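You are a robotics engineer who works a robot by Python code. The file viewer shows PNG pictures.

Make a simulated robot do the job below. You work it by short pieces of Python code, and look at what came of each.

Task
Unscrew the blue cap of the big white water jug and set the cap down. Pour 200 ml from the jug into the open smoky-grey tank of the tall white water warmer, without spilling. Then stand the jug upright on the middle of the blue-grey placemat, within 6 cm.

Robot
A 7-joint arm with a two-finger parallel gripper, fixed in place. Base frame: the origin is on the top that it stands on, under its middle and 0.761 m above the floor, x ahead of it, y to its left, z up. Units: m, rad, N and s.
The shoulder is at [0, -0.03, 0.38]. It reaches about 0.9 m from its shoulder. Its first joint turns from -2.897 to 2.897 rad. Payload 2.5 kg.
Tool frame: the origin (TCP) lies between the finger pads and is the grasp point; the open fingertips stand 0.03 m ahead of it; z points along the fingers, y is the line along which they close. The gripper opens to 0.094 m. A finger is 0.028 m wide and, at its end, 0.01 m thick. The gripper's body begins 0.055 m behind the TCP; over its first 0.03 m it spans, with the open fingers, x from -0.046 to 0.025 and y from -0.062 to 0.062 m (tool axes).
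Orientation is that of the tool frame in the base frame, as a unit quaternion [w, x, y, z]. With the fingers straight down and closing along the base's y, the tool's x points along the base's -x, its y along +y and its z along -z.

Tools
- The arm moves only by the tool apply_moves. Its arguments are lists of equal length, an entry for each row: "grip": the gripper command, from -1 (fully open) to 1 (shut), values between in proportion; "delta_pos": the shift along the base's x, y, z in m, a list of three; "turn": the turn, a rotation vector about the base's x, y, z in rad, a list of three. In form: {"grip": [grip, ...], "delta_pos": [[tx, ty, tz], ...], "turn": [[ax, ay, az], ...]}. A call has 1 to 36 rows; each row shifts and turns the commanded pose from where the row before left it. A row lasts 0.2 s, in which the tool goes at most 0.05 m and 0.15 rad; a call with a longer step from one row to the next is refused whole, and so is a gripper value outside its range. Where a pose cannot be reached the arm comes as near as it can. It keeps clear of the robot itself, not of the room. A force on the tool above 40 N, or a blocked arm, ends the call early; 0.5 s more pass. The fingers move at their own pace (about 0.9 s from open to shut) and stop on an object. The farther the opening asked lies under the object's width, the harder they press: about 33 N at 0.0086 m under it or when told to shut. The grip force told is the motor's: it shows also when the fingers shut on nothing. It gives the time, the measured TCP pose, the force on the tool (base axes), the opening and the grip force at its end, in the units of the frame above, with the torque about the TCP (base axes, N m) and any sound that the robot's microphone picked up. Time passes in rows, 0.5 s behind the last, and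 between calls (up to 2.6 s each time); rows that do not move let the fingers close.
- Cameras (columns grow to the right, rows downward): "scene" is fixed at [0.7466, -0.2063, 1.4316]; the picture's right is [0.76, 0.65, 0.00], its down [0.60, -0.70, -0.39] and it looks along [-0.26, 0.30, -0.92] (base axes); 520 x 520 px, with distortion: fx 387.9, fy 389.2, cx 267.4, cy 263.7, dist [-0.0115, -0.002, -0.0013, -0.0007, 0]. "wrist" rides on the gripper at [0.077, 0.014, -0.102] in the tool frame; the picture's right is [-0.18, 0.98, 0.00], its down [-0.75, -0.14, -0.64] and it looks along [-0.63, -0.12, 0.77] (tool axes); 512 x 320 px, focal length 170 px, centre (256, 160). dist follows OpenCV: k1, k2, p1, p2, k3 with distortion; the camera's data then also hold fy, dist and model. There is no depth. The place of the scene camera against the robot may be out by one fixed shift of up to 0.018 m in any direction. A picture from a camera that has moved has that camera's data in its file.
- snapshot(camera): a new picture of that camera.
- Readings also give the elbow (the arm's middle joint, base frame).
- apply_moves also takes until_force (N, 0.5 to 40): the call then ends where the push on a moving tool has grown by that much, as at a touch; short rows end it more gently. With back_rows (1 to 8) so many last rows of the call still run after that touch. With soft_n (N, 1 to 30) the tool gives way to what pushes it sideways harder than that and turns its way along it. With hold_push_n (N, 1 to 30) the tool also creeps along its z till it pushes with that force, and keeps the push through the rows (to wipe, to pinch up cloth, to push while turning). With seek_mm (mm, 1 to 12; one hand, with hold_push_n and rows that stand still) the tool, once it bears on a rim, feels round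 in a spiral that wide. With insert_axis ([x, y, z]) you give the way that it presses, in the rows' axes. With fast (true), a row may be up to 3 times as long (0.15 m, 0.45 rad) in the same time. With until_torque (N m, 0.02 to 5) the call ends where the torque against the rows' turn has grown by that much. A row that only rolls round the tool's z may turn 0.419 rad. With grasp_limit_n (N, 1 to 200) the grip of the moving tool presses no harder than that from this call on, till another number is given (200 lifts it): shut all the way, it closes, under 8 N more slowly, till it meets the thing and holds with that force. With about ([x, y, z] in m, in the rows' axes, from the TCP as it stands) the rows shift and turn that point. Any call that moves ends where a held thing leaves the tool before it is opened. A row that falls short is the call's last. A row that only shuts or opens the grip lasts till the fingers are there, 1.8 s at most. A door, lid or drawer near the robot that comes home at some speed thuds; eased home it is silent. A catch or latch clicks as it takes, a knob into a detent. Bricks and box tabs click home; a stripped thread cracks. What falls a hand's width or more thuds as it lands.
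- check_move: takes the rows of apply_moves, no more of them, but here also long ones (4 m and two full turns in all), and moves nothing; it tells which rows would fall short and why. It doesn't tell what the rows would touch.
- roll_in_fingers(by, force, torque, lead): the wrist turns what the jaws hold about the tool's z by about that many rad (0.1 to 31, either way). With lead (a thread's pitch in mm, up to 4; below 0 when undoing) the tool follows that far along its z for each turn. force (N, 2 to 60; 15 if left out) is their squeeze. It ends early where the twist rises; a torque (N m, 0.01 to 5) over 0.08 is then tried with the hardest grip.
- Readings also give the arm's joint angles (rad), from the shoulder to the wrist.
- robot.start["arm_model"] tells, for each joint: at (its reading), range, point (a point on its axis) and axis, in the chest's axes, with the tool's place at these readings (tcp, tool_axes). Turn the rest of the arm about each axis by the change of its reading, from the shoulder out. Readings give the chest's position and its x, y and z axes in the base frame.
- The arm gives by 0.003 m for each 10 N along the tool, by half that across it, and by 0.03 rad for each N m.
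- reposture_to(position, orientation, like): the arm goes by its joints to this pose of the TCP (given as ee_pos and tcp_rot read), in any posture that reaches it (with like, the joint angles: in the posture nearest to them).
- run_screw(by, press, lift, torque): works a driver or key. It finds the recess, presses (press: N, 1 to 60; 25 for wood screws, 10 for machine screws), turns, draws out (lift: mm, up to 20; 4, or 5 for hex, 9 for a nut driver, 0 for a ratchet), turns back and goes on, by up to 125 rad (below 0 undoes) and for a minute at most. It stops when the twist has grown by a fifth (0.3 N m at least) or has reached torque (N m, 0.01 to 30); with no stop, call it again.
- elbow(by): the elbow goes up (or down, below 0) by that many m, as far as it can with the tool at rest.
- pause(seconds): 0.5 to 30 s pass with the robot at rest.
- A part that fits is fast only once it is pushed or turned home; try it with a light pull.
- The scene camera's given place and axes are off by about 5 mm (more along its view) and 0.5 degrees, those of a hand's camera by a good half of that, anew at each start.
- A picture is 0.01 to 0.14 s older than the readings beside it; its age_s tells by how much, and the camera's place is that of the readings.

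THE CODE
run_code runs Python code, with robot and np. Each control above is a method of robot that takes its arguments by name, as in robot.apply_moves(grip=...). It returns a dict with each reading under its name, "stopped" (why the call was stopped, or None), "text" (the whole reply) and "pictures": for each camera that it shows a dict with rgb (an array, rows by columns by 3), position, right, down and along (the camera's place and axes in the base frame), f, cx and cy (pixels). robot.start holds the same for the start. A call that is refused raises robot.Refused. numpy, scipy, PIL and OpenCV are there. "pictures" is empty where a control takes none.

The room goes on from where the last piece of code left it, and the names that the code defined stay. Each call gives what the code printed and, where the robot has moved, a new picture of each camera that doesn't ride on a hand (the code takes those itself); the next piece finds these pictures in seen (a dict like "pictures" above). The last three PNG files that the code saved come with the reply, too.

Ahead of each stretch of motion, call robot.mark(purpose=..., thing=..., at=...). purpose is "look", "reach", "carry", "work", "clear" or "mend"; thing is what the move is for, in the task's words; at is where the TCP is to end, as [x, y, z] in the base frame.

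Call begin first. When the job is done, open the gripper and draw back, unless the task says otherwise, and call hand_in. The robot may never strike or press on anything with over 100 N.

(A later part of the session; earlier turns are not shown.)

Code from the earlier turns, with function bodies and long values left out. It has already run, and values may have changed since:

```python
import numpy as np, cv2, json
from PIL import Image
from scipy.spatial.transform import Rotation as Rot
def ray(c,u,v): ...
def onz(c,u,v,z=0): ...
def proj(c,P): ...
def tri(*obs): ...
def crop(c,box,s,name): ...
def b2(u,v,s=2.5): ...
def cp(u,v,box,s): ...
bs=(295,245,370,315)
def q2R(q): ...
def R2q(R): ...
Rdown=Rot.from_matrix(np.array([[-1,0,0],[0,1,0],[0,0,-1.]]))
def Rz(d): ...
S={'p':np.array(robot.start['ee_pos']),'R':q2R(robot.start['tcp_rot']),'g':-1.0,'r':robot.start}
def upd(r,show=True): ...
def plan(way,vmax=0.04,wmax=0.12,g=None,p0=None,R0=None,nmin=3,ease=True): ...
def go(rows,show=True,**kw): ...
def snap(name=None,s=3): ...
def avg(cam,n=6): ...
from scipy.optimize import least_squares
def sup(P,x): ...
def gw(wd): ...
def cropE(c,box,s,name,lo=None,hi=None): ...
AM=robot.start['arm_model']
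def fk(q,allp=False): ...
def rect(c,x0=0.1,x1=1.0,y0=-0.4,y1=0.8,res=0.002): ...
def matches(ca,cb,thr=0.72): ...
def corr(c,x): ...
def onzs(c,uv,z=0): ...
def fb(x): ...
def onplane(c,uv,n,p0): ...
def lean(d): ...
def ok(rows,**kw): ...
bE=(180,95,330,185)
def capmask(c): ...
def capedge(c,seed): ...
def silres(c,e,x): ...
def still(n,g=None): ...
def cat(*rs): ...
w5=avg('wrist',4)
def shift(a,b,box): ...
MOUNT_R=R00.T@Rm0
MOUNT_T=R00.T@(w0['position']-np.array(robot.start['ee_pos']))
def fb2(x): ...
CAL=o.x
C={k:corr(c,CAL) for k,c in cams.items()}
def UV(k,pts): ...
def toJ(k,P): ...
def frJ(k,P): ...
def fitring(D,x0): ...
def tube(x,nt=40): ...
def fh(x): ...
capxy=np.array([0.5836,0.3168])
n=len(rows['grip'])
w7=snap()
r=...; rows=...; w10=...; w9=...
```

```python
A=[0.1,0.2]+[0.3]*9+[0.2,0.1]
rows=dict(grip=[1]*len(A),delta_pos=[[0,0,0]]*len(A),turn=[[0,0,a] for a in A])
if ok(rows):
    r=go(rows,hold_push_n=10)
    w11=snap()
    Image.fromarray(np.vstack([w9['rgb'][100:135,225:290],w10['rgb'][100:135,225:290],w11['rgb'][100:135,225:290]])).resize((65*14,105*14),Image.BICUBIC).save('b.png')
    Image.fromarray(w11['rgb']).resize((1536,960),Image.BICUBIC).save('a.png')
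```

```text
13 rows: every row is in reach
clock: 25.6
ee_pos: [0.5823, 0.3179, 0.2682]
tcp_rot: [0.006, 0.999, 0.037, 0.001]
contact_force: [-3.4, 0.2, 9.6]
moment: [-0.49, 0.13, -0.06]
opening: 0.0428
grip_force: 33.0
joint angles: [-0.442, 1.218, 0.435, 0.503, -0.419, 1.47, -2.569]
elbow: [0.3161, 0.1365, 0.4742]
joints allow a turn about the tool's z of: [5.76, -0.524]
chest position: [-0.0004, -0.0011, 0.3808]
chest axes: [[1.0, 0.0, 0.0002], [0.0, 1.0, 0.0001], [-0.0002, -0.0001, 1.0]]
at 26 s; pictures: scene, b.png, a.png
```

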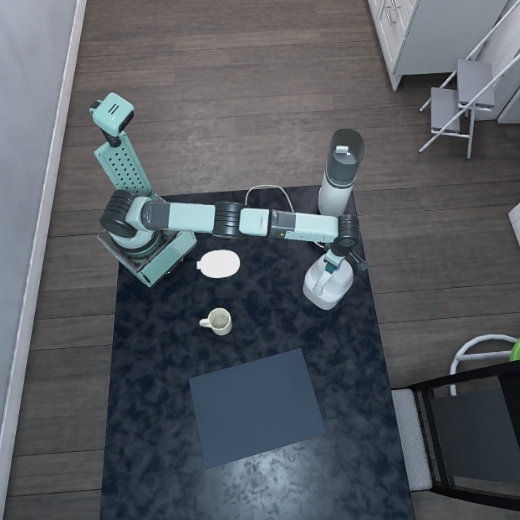

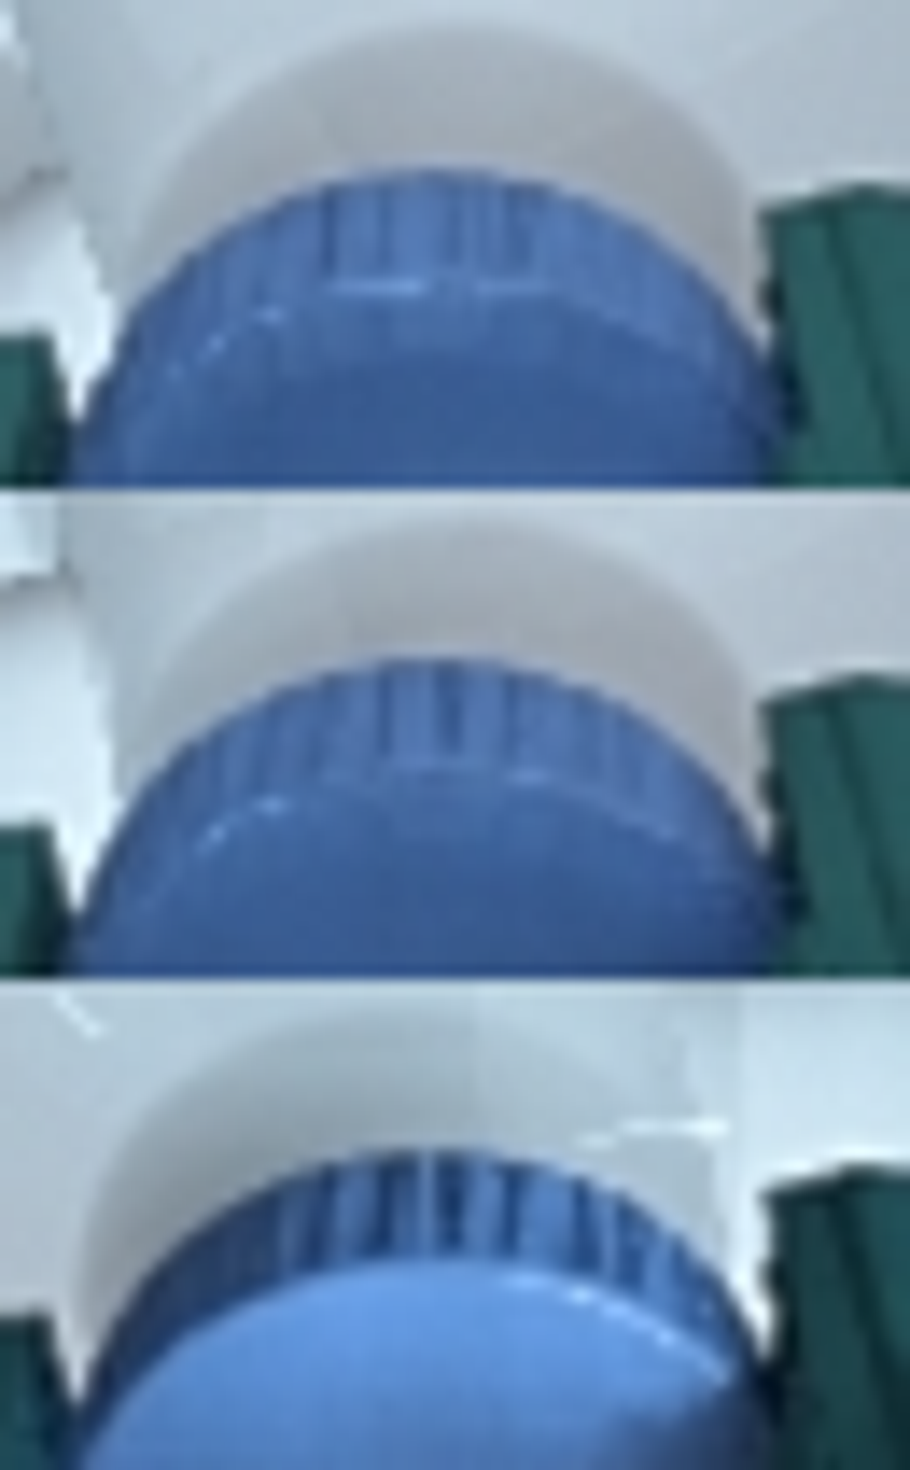

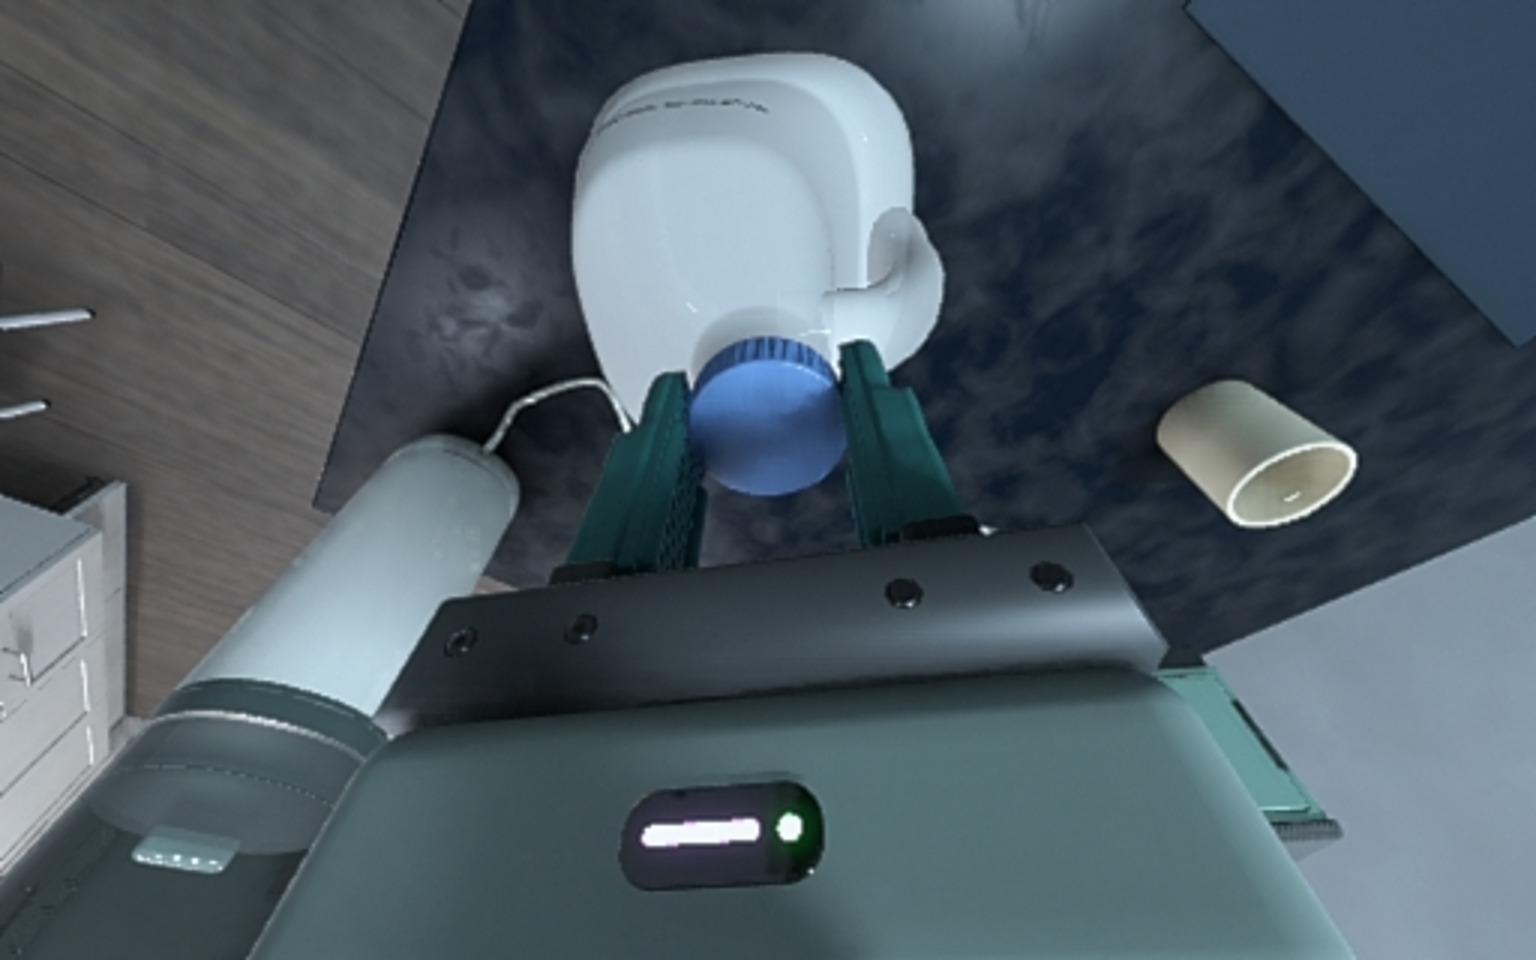

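```python
robot.mark(purpose='work',thing='blue cap of the water jug',at=[0.584,0.317,0.275])
r=upd(robot.roll_in_fingers(by=-14,force=20,lead=-3.2))
w12=snap('a.png')
```

```text
clock: 41.2
ee_pos: [0.5852, 0.3186, 0.2749]
tcp_rot: [0.005, 0.992, 0.126, 0.003]
contact_force: [-0.2, 0.0, -0.6]
moment: [0.01, 0.0, 0.03]
opening: 0.0433
grip_force: 18.4
joint angles: [-0.449, 1.218, 0.421, 0.476, -0.407, 1.485, -2.756]
elbow: [0.3142, 0.1384, 0.4766]
chest position: [-0.0003, -0.0011, 0.3808]
chest axes: [[1.0, 0.0, 0.0], [0.0, 1.0, 0.0], [0.0, 0.0, 1.0]]
fingers rolled: -3.316
strokes: 2
stopped: it has come off its thread and is still held
at 41 s; pictures: scene, a.png
```

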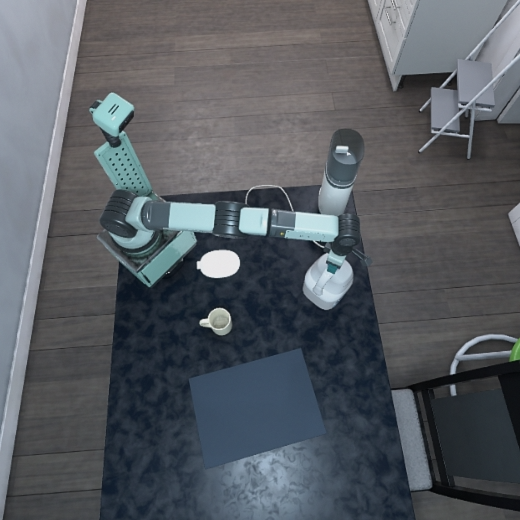

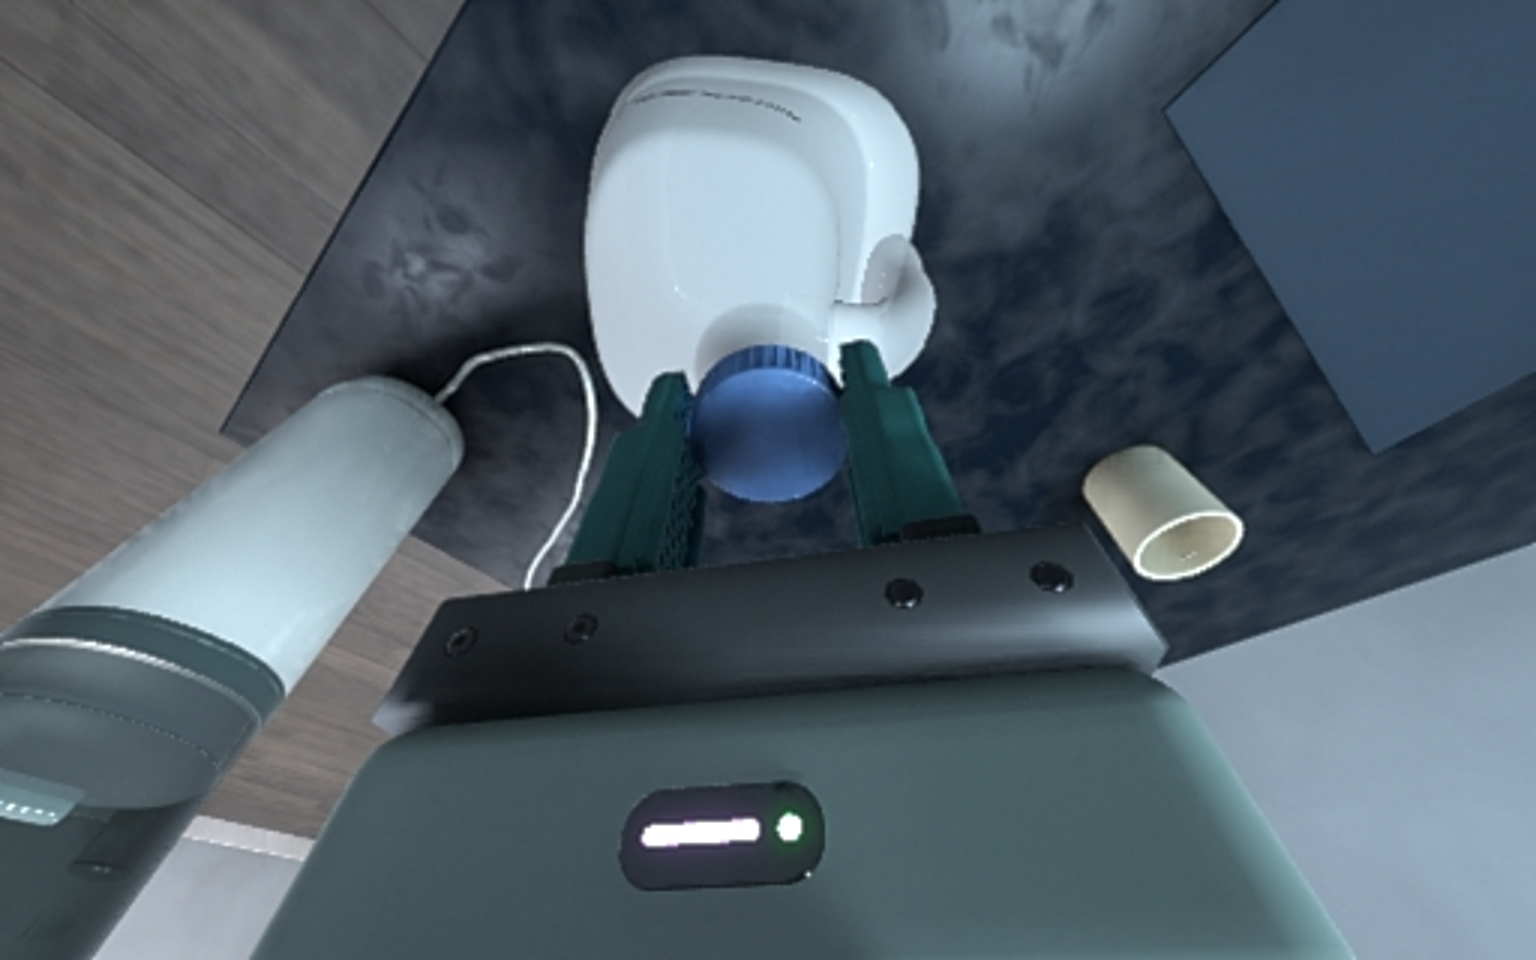

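```python
S['g']=1.0
rows=plan([([0.582,0.316,0.303],Rz(182)*Rdown),([0.515,0.22,0.275],Rz(115)*Rdown),([0.462,0.14,0.11],Rz(35)*Rdown),([0.46,0.135,0.036],Rz(12)*Rdown)],vmax=0.03,wmax=0.147)
print(np.array(rows['delta_pos'])[:5])
if ok(rows):
    robot.mark(purpose='carry',thing='blue cap, to the table',at=[0.46,0.135,0.03])
    r=go(rows)
    r=go(dict(grip=[1]*3,delta_pos=[[0,0,-0.003],[0,0,-0.0025],[0,0,-0.002]],turn=[[0,0,0]]*3),until_force=3)
    w13=snap('a.png')
```

```text
[[-0.0003 -0.0001  0.0059]
 [-0.0009 -0.0007  0.0122]
 [-0.0019 -0.0018  0.01  ]
 [-0.0044 -0.0049 -0.0006]
 [-0.0068 -0.009  -0.0016]]
25 rows: every row is in reach
clock: 46.7
ee_pos: [0.4606, 0.1333, 0.0348]
tcp_rot: [0.001, -0.106, 0.994, 0.0]
contact_force: [-0.8, 0.7, 0.0]
moment: [0.01, -0.05, -0.01]
opening: 0.0424
grip_force: 31.9
joint angles: [-0.447, 1.059, -0.14, 1.717, 0.325, 0.387, -0.136]
elbow: [0.3049, 0.1098, 0.5283]
joints allow a turn about the tool's z of: [3.84, -4.014]
chest position: [-0.0003, -0.0011, 0.3808]
chest axes: [[1.0, 0.0, 0.0], [0.0, 1.0, 0.0], [0.0, 0.0, 1.0]]
clock: 47.6
ee_pos: [0.46, 0.1344, 0.0292]
tcp_rot: [0.0, -0.106, 0.994, 0.0]
contact_force: [0.0, -0.7, -0.7]
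moment: [0.04, 0.0, 0.02]
opening: 0.0424
grip_force: 31.7
joint angles: [-0.443, 1.073, -0.136, 1.709, 0.326, 0.38, -0.138]
elbow: [0.3095, 0.1098, 0.5212]
joints allow a turn about the tool's z of: [3.84, -4.014]
chest position: [-0.0003, -0.0011, 0.3808]
chest axes: [[1.0, 0.0, 0.0], [0.0, 1.0, 0.0], [0.0, 0.0, 1.0]]
at 48 s; pictures: scene, a.png
```

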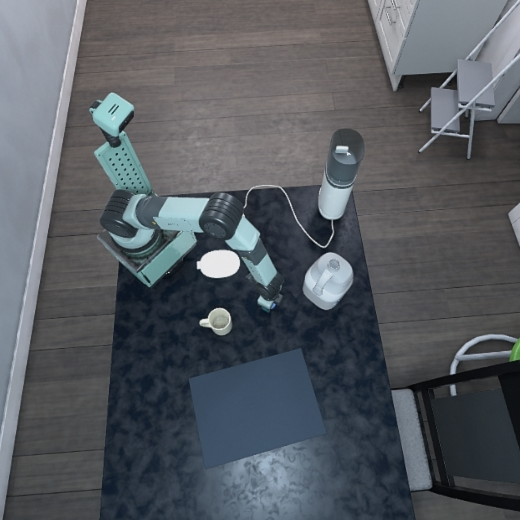

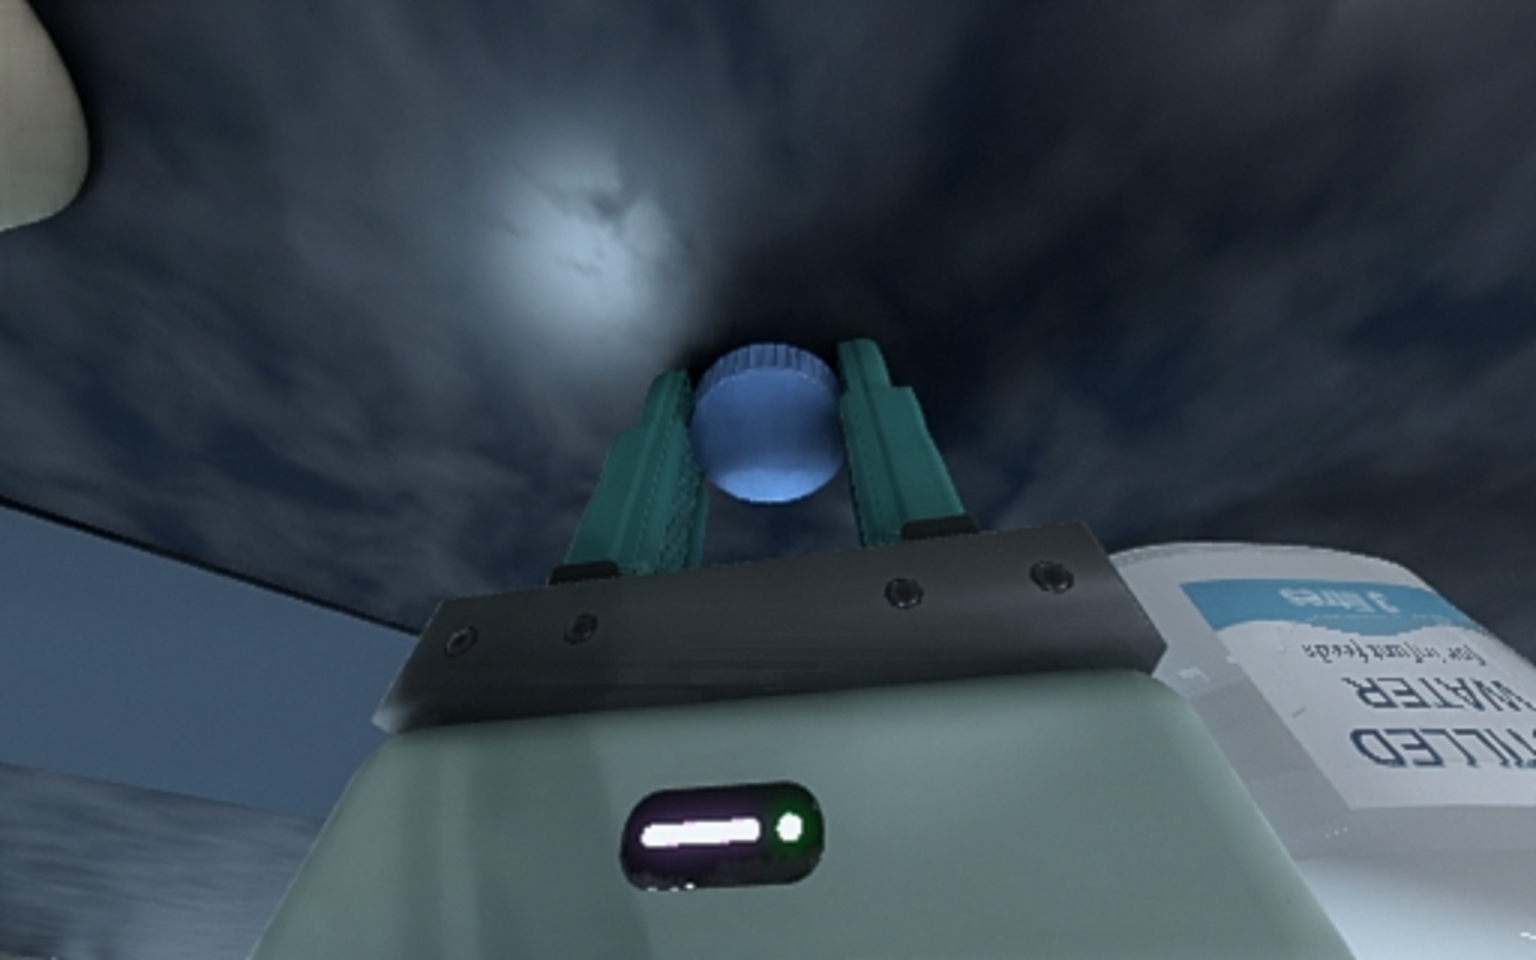

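```python
LIM=np.array(AM['range'])
def ik(p,R,q0,wq=0.002):
    R=R.as_matrix() if isinstance(R,Rot) else R;q0=np.array(q0,float)
    def f(q):
        P,Rt=fk(q);return np.r_[P-p,0.3*Rot.from_matrix(Rt@R.T).as_rotvec(),wq*(q-q0)]
    o=least_squares(f,np.clip(q0,LIM[:,0]+.02,LIM[:,1]-.02),bounds=(LIM[:,0]+.01,LIM[:,1]-.01));return o.x,np.linalg.norm(o.fun[:6])
def Rtool(h,beta=90,roll=0): return Rz(h)*Rot.from_euler('x',-roll,degrees=True)*Rot.from_euler('y',-beta,degrees=True)*Rdown
print(Rtool(0,90,85).as_matrix())
q=[-0.6,0.7,0,2.0,0,-1.0,0]
for nm,p,R in [('view',[0.45,0.245,0.135],Rtool(-2,58)),('pre',[0.50,0.253,0.15],Rtool(-2)),('grasp',[0.567,0.251,0.148],Rtool(-2)),('lift',[0.55,0.33,0.3],Rtool(8,90,40)),('near',[0.48,0.47,0.48],Rtool(30,90,55)),('pour',[0.44,0.526,0.485],Rtool(37,90,88)),('mid',[0.6,0.1,0.3],Rtool(10,90,40)),('place',[0.634,-0.238,0.152],Rtool(-10))]:
    q,e=ik(np.array(p),R,q);P,Rt,pts=fk(q,True);print(nm,q,round(e,4),'elbow',pts[3],'wrist',pts[5])
sc13=avg('scene',4);cropE(sc13,(295,245,370,315),16,'a.png',90,240)
```

```text
[[-0.      0.      1.    ]
 [-0.9962  0.0872 -0.    ]
 [-0.0872 -0.9962  0.    ]]
view [-0.7354  0.9576  0.0698  2.069   0.8882 -0.9783 -0.1488] 0.0 elbow [0.2356 0.1858 0.5609] wrist [0.2763 0.251  0.2436]
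pre [-0.8479  1.2236 -0.0804  1.8551  0.8578 -1.4717  0.0012] 0.0 elbow [0.2378 0.2343 0.4703] wrist [0.2951 0.2602 0.15  ]
grasp [-0.7738  1.2656 -0.1279  1.6721  0.7896 -1.3388 -0.0588] 0.0 elbow [0.2605 0.217  0.4554] wrist [0.3621 0.2582 0.148 ]
lift [-1.0071  0.9344 -0.3263  1.8035  0.7474 -1.079  -0.7828] 0.0 elbow [0.1782 0.2288 0.5698] wrist [0.347  0.3015 0.3   ]
near [-1.191   0.611  -0.3757  1.709   0.5452 -0.7143 -1.1639] 0.0 elbow [0.1008 0.1851 0.6605] wrist [0.3025 0.3675 0.48  ]
pour [-1.3773  0.6689 -0.5437  1.6458  0.4756 -0.6297 -1.5907] 0.0 elbow [0.0671 0.2123 0.6479] wrist [0.2763 0.4026 0.485 ]
mid [-0.5566  0.8632 -0.3908  2.0712  0.12   -1.2915 -0.4357] 0.0 elbow [0.2622 0.1155 0.5923] wrist [0.3981 0.0644 0.3   ]
place [ 0.1482  1.2828 -0.2945  1.6743 -0.0582 -1.391   0.2929] 0.0 elbow [ 0.3549 -0.0951  0.4505] wrist [ 0.4321 -0.2024  0.152 ]
at 48 s; pictures: a.png
```

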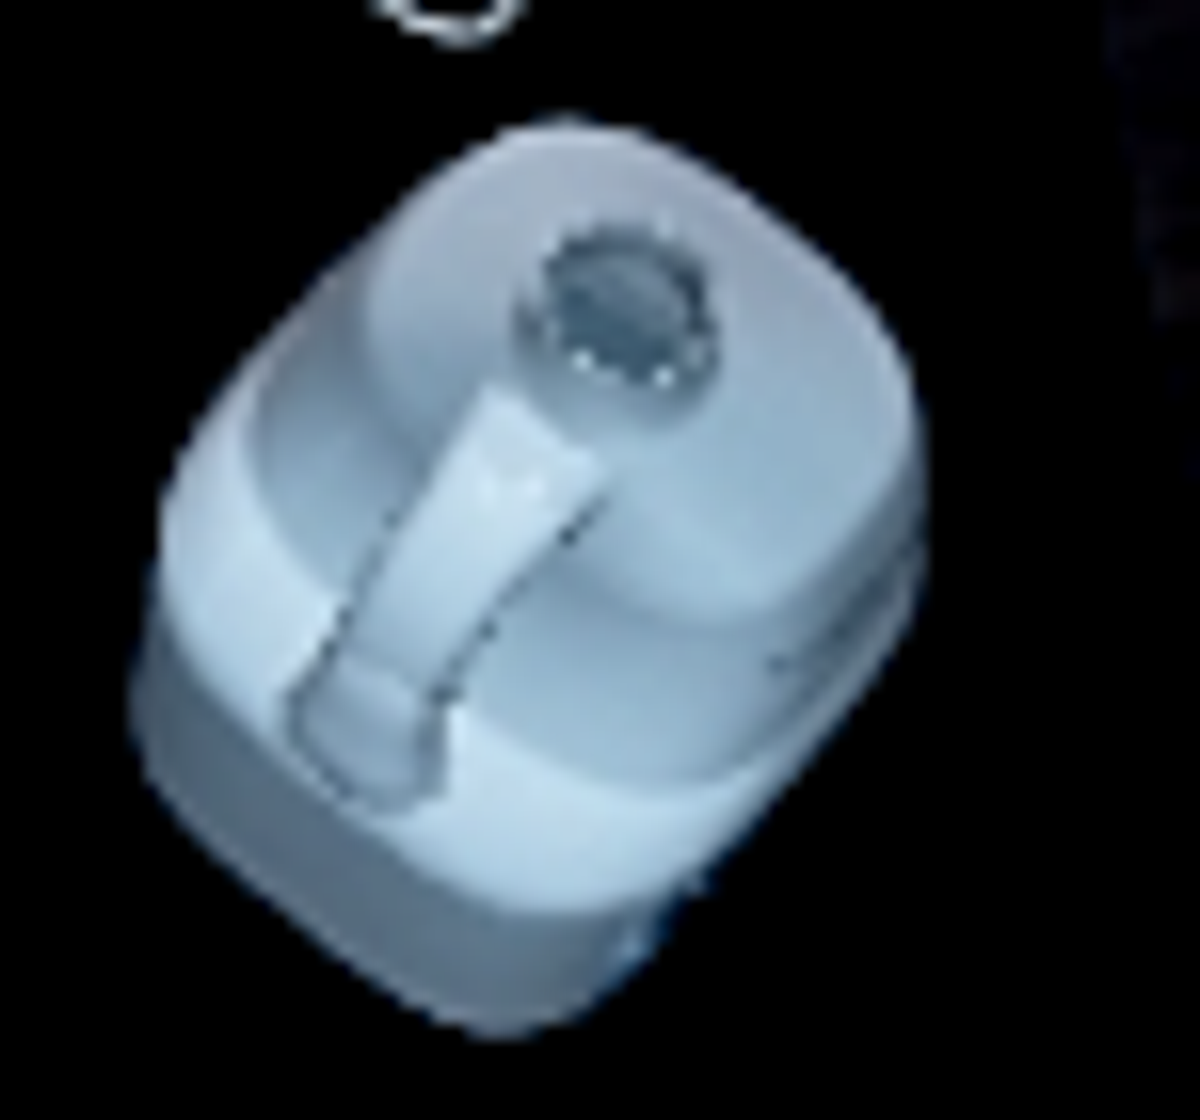

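```python
qn=np.array(S['r']['joint angles'])
p1=np.array([0.45,0.145,0.085]);R1=Rtool(10,8)
q1,_=ik(p1,R1,qn);pv=np.array([0.445,0.248,0.135]);Rv=Rtool(-2,60)
qv,_=ik(pv,Rv,[-0.7354,0.9576,0.0698,2.069,0.8882,-0.9783,-0.1488])
dmin=9;zmin=9
for s in np.linspace(0,1,11):
    P,Rt=fk(q1+(qv-q1)*s);tip=P+0.03*Rt[:,2];cam=P+Rt@[0.11,0.014,-0.10]
    dmin=min(dmin,np.linalg.norm(tip[:2]-[0.585,0.317]));zmin=min(zmin,tip[2],cam[2])
print(q1,qv,dmin,zmin)
rows=plan([([0.46,0.135,0.055],Rtool(12,0)),(p1,R1)],vmax=0.025);rows['grip']=[gw(0.062)]*len(rows['grip'])
rows=cat(still(1,gw(0.062)),rows)
if dmin>0.13 and zmin>0.04 and ok(rows):
    robot.mark(purpose='clear',thing='blue cap',at=p1.tolist())
    r=go(rows,show=False);print(r['ee_pos'],r['opening'],r['stopped'])
    robot.mark(purpose='reach',thing='handle of the water jug',at=[0.567,0.251,0.148])
    r=upd(robot.reposture_to(position=pv.tolist(),orientation=R2q(Rv),like=qv.tolist()))
    w14=avg('wrist',4);Image.fromarray(w14['rgb'][::-1,::-1]).resize((1536,960),Image.BICUBIC).save('a.png')
```

```text
[-0.4969  0.9038 -0.143   1.8935  0.358   0.227  -0.103 ] [-0.7568  0.9722  0.0693  2.0743  0.8932 -1.028  -0.1281] 0.1263847722814942 0.0530925492642977
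at 48 s; pictures: none, as the robot has not moved
```

```python
pv=np.array([0.43,0.248,0.135]);qv,_=ik(pv,Rv,qv)
dmin=min(np.linalg.norm((lambda P,Rt:P+0.03*Rt[:,2])(*fk(q1+(qv-q1)*s))[:2]-[0.585,0.317]) for s in np.linspace(0,1,11));print(dmin)
if dmin>0.13 and ok(rows):
    robot.mark(purpose='clear',thing='blue cap',at=p1.tolist())
    r=go(rows,show=False);print(r['ee_pos'],r['opening'],r['stopped'])
    robot.mark(purpose='reach',thing='handle of the water jug',at=[0.567,0.251,0.148])
    r=upd(robot.reposture_to(position=pv.tolist(),orientation=R2q(Rv),like=qv.tolist()))
    w14=avg('wrist',4);Image.fromarray(w14['rgb'][::-1,::-1]).resize((1536,960),Image.BICUBIC).save('a.png')
```

```text
0.13492124169709005
5 rows: every row is in reach
[0.4494, 0.1441, 0.0849] 0.0617 None
clock: 51.6
ee_pos: [0.4307, 0.2481, 0.1339]
tcp_rot: [0.499, 0.016, 0.866, -0.007]
contact_force: [0.6, -0.1, 0.1]
moment: [0.01, 0.0, -0.02]
opening: 0.0617
grip_force: 0.1
joint angles: [-0.777, 0.963, 0.075, 2.114, 0.902, -1.051, -0.101]
elbow: [0.2288, 0.1974, 0.5587]
chest position: [-0.0003, -0.0011, 0.3808]
chest axes: [[1.0, 0.0, 0.0], [0.0, 1.0, 0.0], [0.0, 0.0, 1.0]]
at 52 s; pictures: scene, a.png
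```

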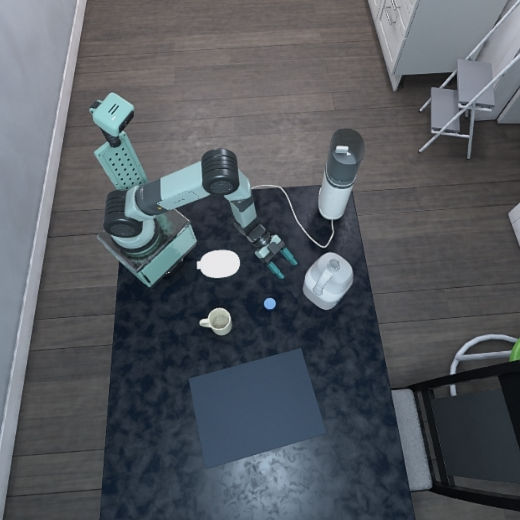

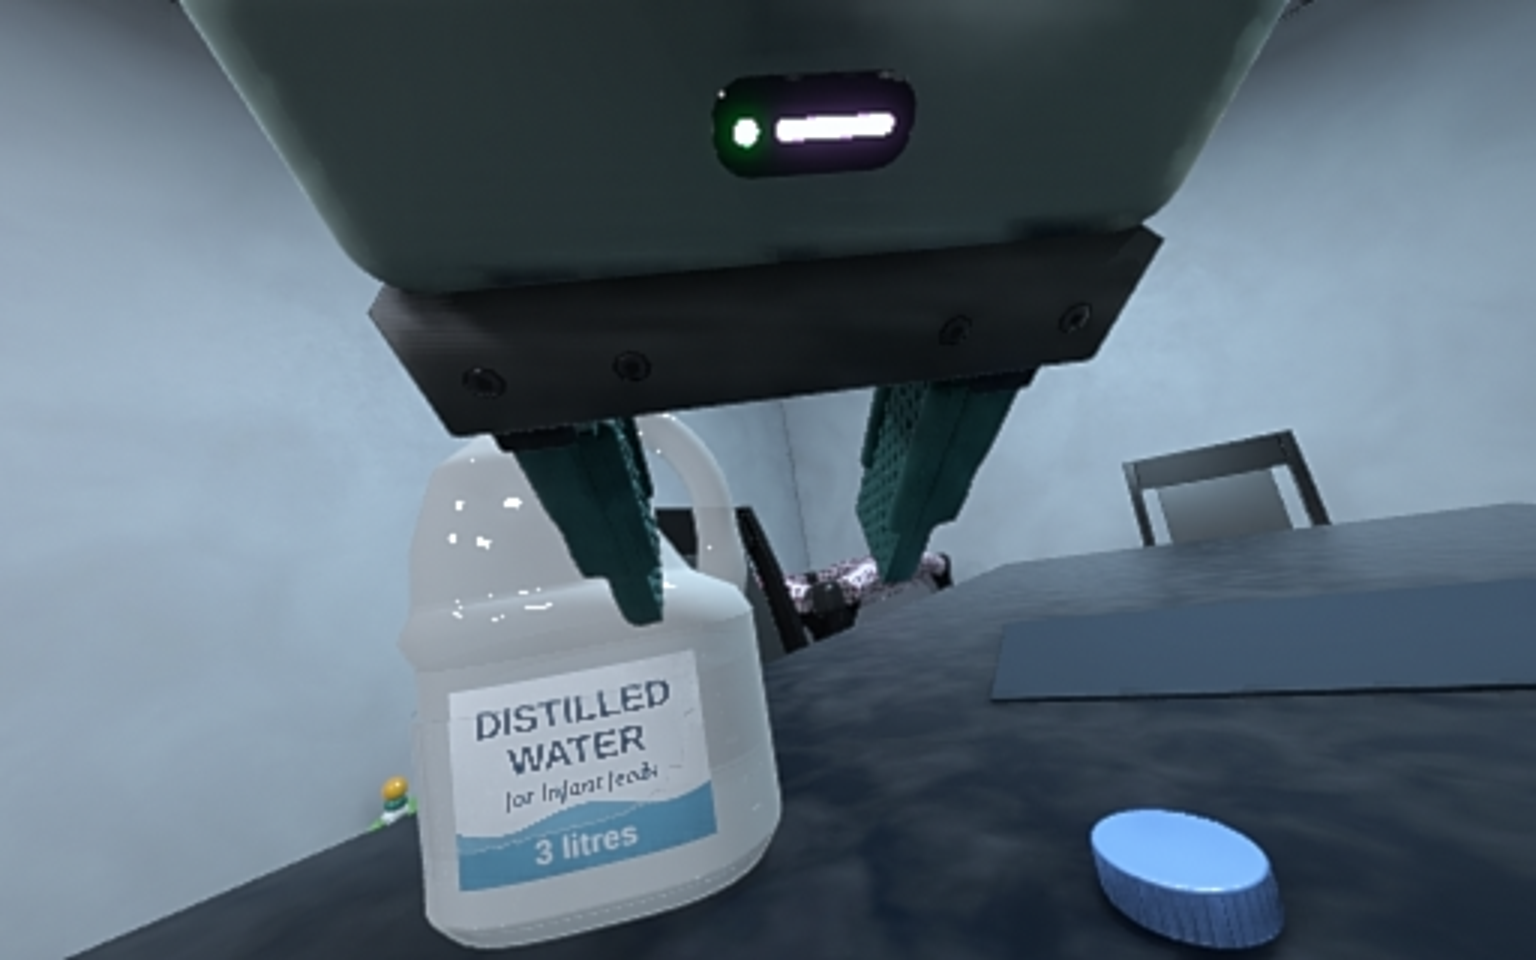

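```python
C['s13']=corr(sc13,CAL)
a=onz(C['s13'],*cp(175,820,bs,16),.01);b=onz(C['s13'],*cp(420,1005,bs,16),.01);print('back',a,b,np.degrees(np.arctan2(*(b-a)[1::-1]))+90)
print('mouth',onz(C['s13'],*cp(628,300,bs,16),.256),'foot',onz(C['s13'],*cp(365,745,bs,16),.115))
JO=np.array([0.5848,0.3180,0]);JH=87.0
def ortho(c,O,h,xr=(-0.1,0.1),zr=(0,0.27),res=0.0002,yoff=0,name='a.png',lo=60,hi=210):
    xs=np.arange(xr[1],xr[0],-res);zs=np.arange(zr[1],zr[0],-res);X,Z=np.meshgrid(xs,zs)
    P=np.stack([X.ravel(),0*X.ravel()+yoff,Z.ravel()],1)@Rz(h).as_matrix().T+O;uv=proj(c,P).astype(np.float32)
    im=cv2.remap(c['rgb'],uv[:,0].reshape(X.shape),uv[:,1].reshape(X.shape),cv2.INTER_CUBIC)
    im=(np.clip((im.astype(float)-lo)/(hi-lo),0,1)*255).astype(np.uint8).copy()
    for x in np.arange(np.ceil(xr[0]*100),xr[1]*100+.1):
        i=int((xr[1]-x/100)/res);cv2.line(im,(i,0),(i,im.shape[0]),(255,80,0),1);cv2.putText(im,'%d'%(x*10),(i+2,14),0,0.45,(255,255,0),1)
    for z in np.arange(np.ceil(zr[0]*100),zr[1]*100+.1):
        j=int((zr[1]-z/100)/res);cv2.line(im,(0,j),(im.shape[1],j),(255,80,0),1);cv2.putText(im,'%d'%(z*10),(2,j-2),0,0.45,(255,255,0),1)
    Image.fromarray(im).save(name)
ortho(w14,JO,JH,name='a.png')
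ortho(w14,JO,JH,xr=(-0.09,0.0),zr=(0.09,0.23),res=0.00011,name='b.png',lo=100,hi=200)
print(w14['position'])
def f3(u,v): return ((1535-u+.5)/3-.5,(959-v+.5)/3-.5)
a=onz(w14,*f3(500,947),0.002);b=onz(w14,*f3(700,900),0.002);print(a,b,np.degrees(np.arctan2(*(a-b)[1::-1])))
```

```text
back [0.5486 0.2467 0.01  ] [0.6217 0.2481 0.01  ] 91.04184723825527
mouth [0.5859 0.3161 0.256 ] foot [0.5854 0.2541 0.115 ]
[0.3041 0.2671 0.1187]
[0.5211 0.3538 0.002 ] [0.5178 0.2833 0.002 ] 87.34083854001304
at 52 s; pictures: a.png, b.png
```

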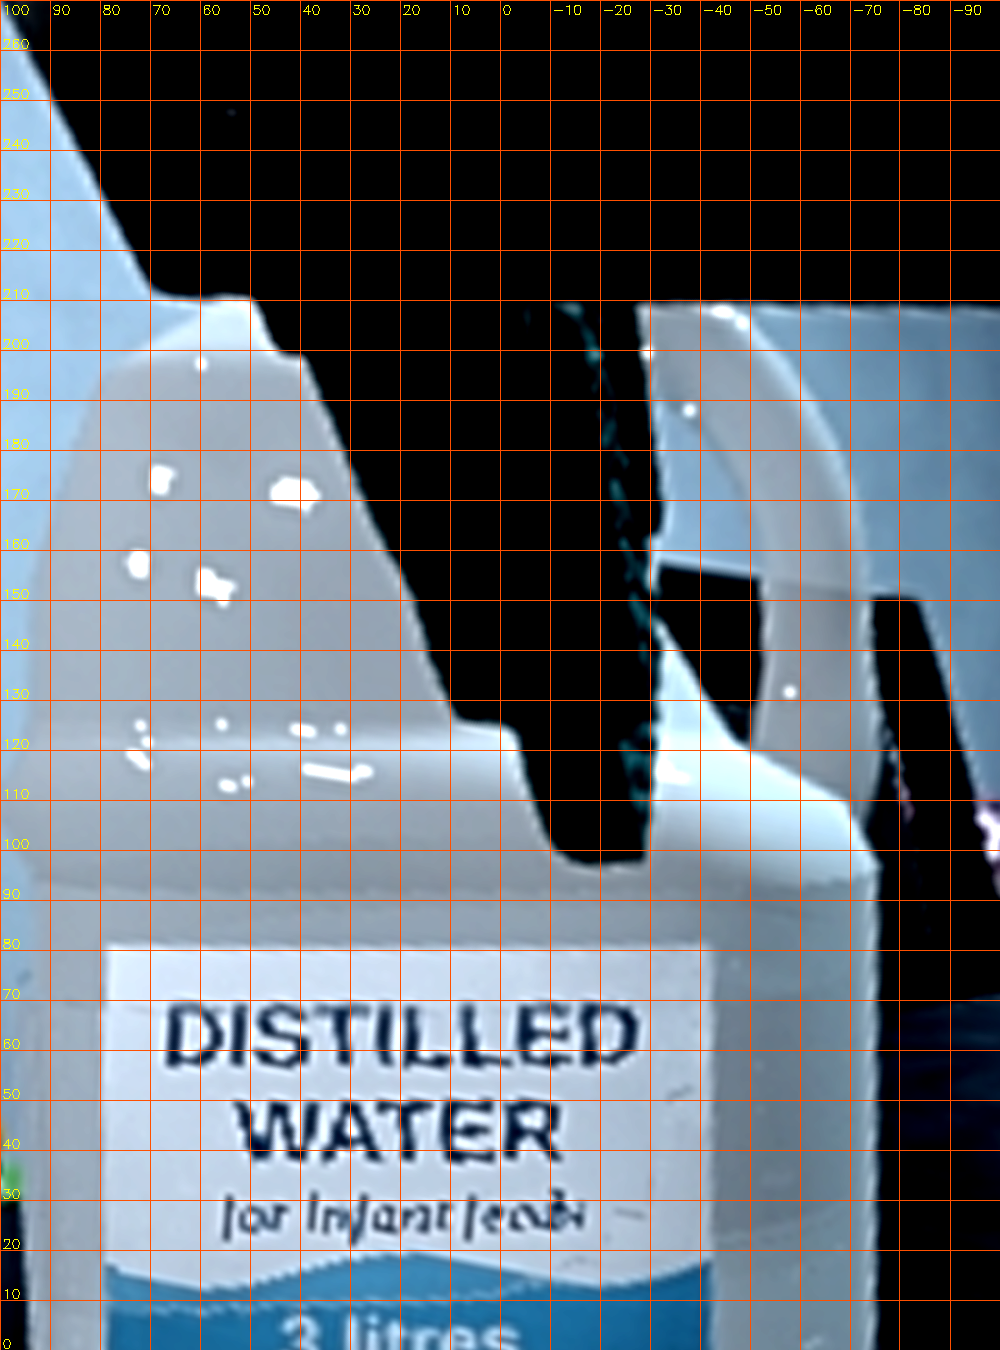

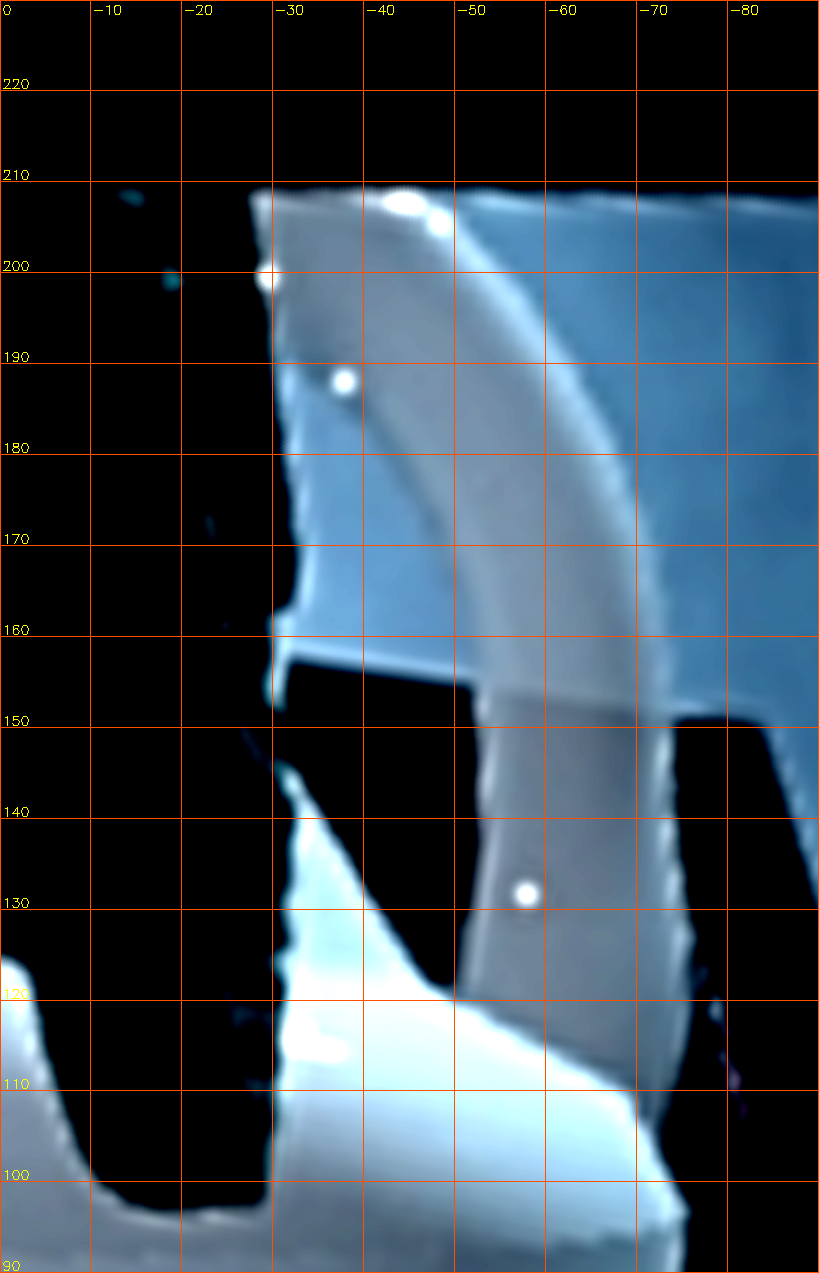

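```python
def toolcam(c):
    c=dict(c);c['position']=MOUNT_T;c['right'],c['down'],c['along']=MOUNT_R.T;return c
def fview(c,x=0.014,name='a.png'):
    t=toolcam(c);res=0.0001;ys=np.arange(-0.06,0.06,res);zs=np.arange(0.04,-0.06,-res);Y,Z=np.meshgrid(ys,zs)
    uv=proj(t,np.stack([0*Y.ravel()+x,Y.ravel(),Z.ravel()],1)).astype(np.float32)
    im=cv2.remap(c['rgb'],uv[:,0].reshape(Y.shape),uv[:,1].reshape(Y.shape),cv2.INTER_CUBIC).copy()
    for y in range(-6,7):
        i=int((y/100+0.06)/res);cv2.line(im,(i,0),(i,im.shape[0]),(255,80,0),1);cv2.putText(im,'%d'%(y*10),(i+2,14),0,0.45,(255,255,0),1)
    for z in range(-6,5):
        j=int((0.04-z/100)/res);cv2.line(im,(0,j),(im.shape[1],j),(255,80,0),1);cv2.putText(im,'%d'%(z*10),(2,j-2),0,0.45,(255,255,0),1)
    Image.fromarray(im).save(name)
fview(w5,name='a.png');fview(w14,name='b.png')
```

```text
at 52 s; pictures: a.png, b.png
```

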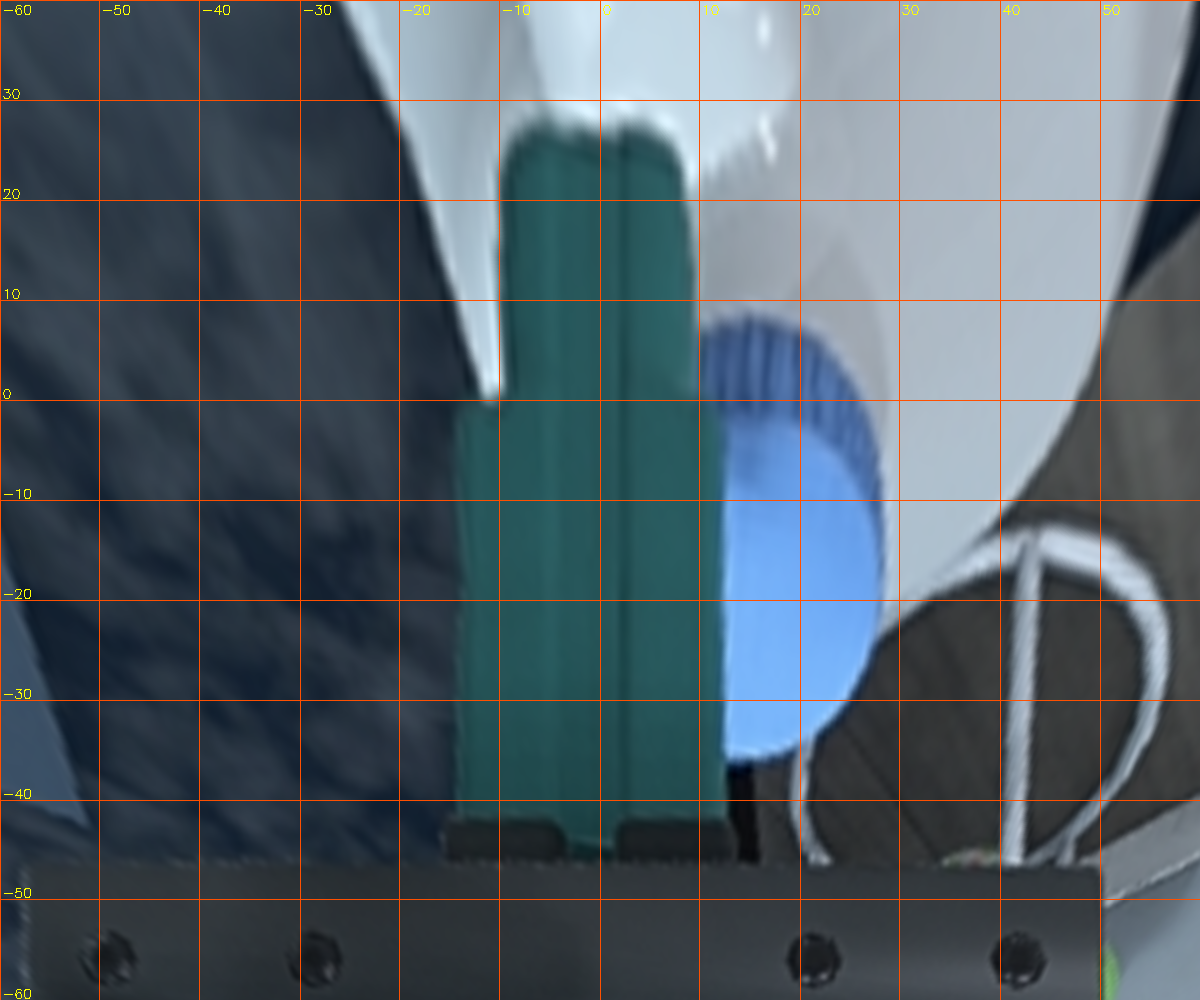

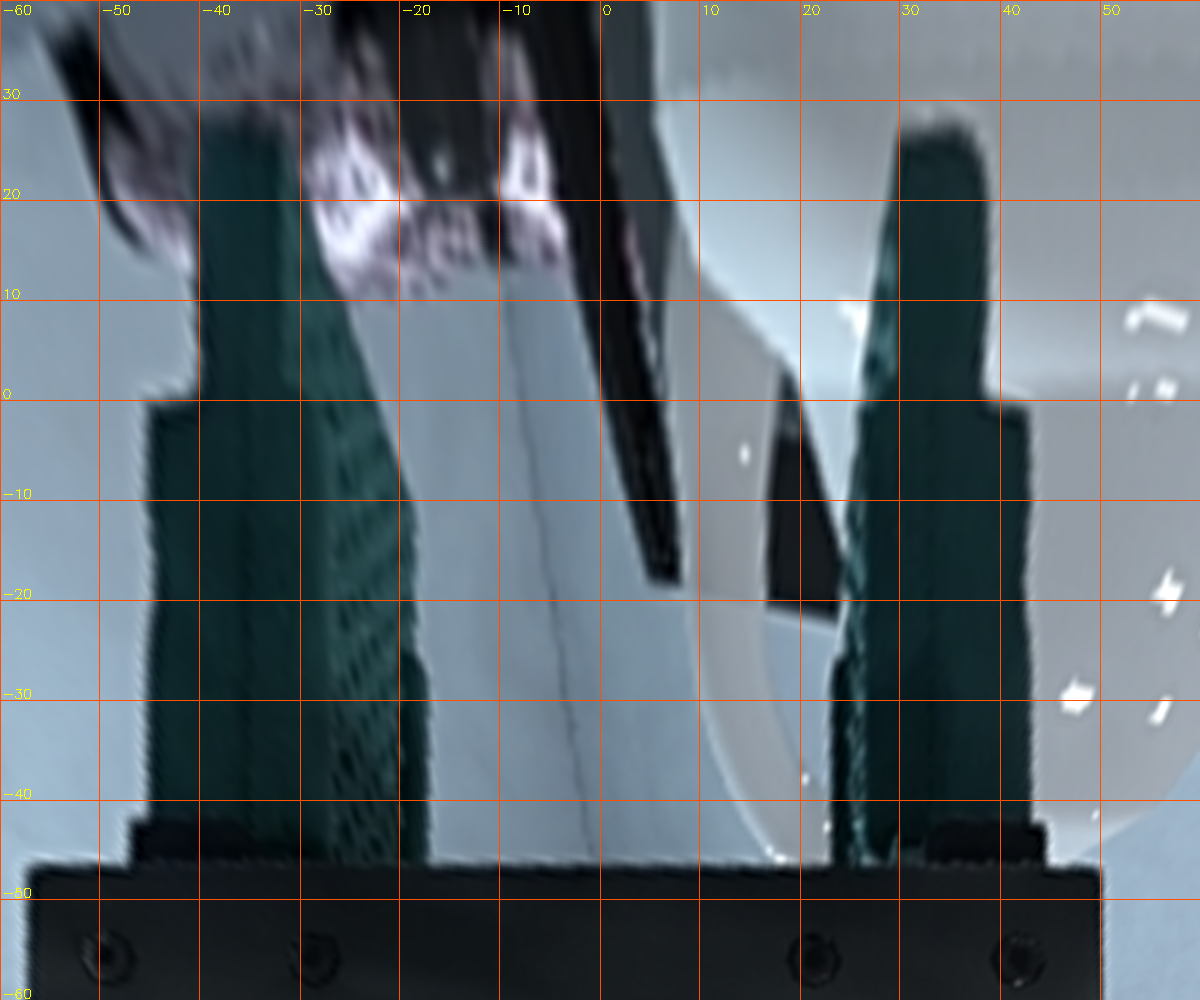

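```python
H=np.array([0.583,0.2565,0.157]);Rgr=Rtool(-1.5,90,8);zt=Rgr.as_matrix()[:,2]
ppre=H-0.062*zt
rows=plan([([0.485,0.256,0.153],Rtool(-1.5,84,6)),(ppre,Rgr)],vmax=0.025,wmax=0.11);rows['grip']=[gw(0.028)]*len(rows['grip'])
if ok(rows):
    robot.mark(purpose='reach',thing='handle of the water jug',at=(H-0.013*zt).tolist())
    r=go(rows)
    w15=avg('wrist',4);Image.fromarray(w15['rgb'][::-1,::-1]).resize((1536,960),Image.BICUBIC).save('a.png')
    ortho(w15,np.array([0.584,0.3177,0]),88.5,xr=(-0.10,0.0),zr=(0.10,0.22),res=0.00011,name='b.png',lo=60,hi=220)
    print(ppre)
```

```text
9 rows: every row is in reach
clock: 53.8
ee_pos: [0.5204, 0.2588, 0.159]
tcp_rot: [0.707, -0.043, 0.703, -0.06]
contact_force: [-0.1, 0.1, 0.4]
moment: [-0.01, 0.02, 0.01]
opening: 0.0281
grip_force: 0.1
joint angles: [-0.862, 1.216, -0.134, 1.813, 0.852, -1.407, -0.147]
elbow: [0.2328, 0.2378, 0.469]
joints allow a turn about the tool's z of: [4.538, -3.84]
chest position: [-0.0003, -0.0011, 0.3808]
chest axes: [[1.0, 0.0, 0.0], [0.0, 1.0, 0.0], [0.0, 0.0, 1.0]]
[0.521  0.2581 0.157 ]
at 54 s; pictures: scene, a.png, b.png
```

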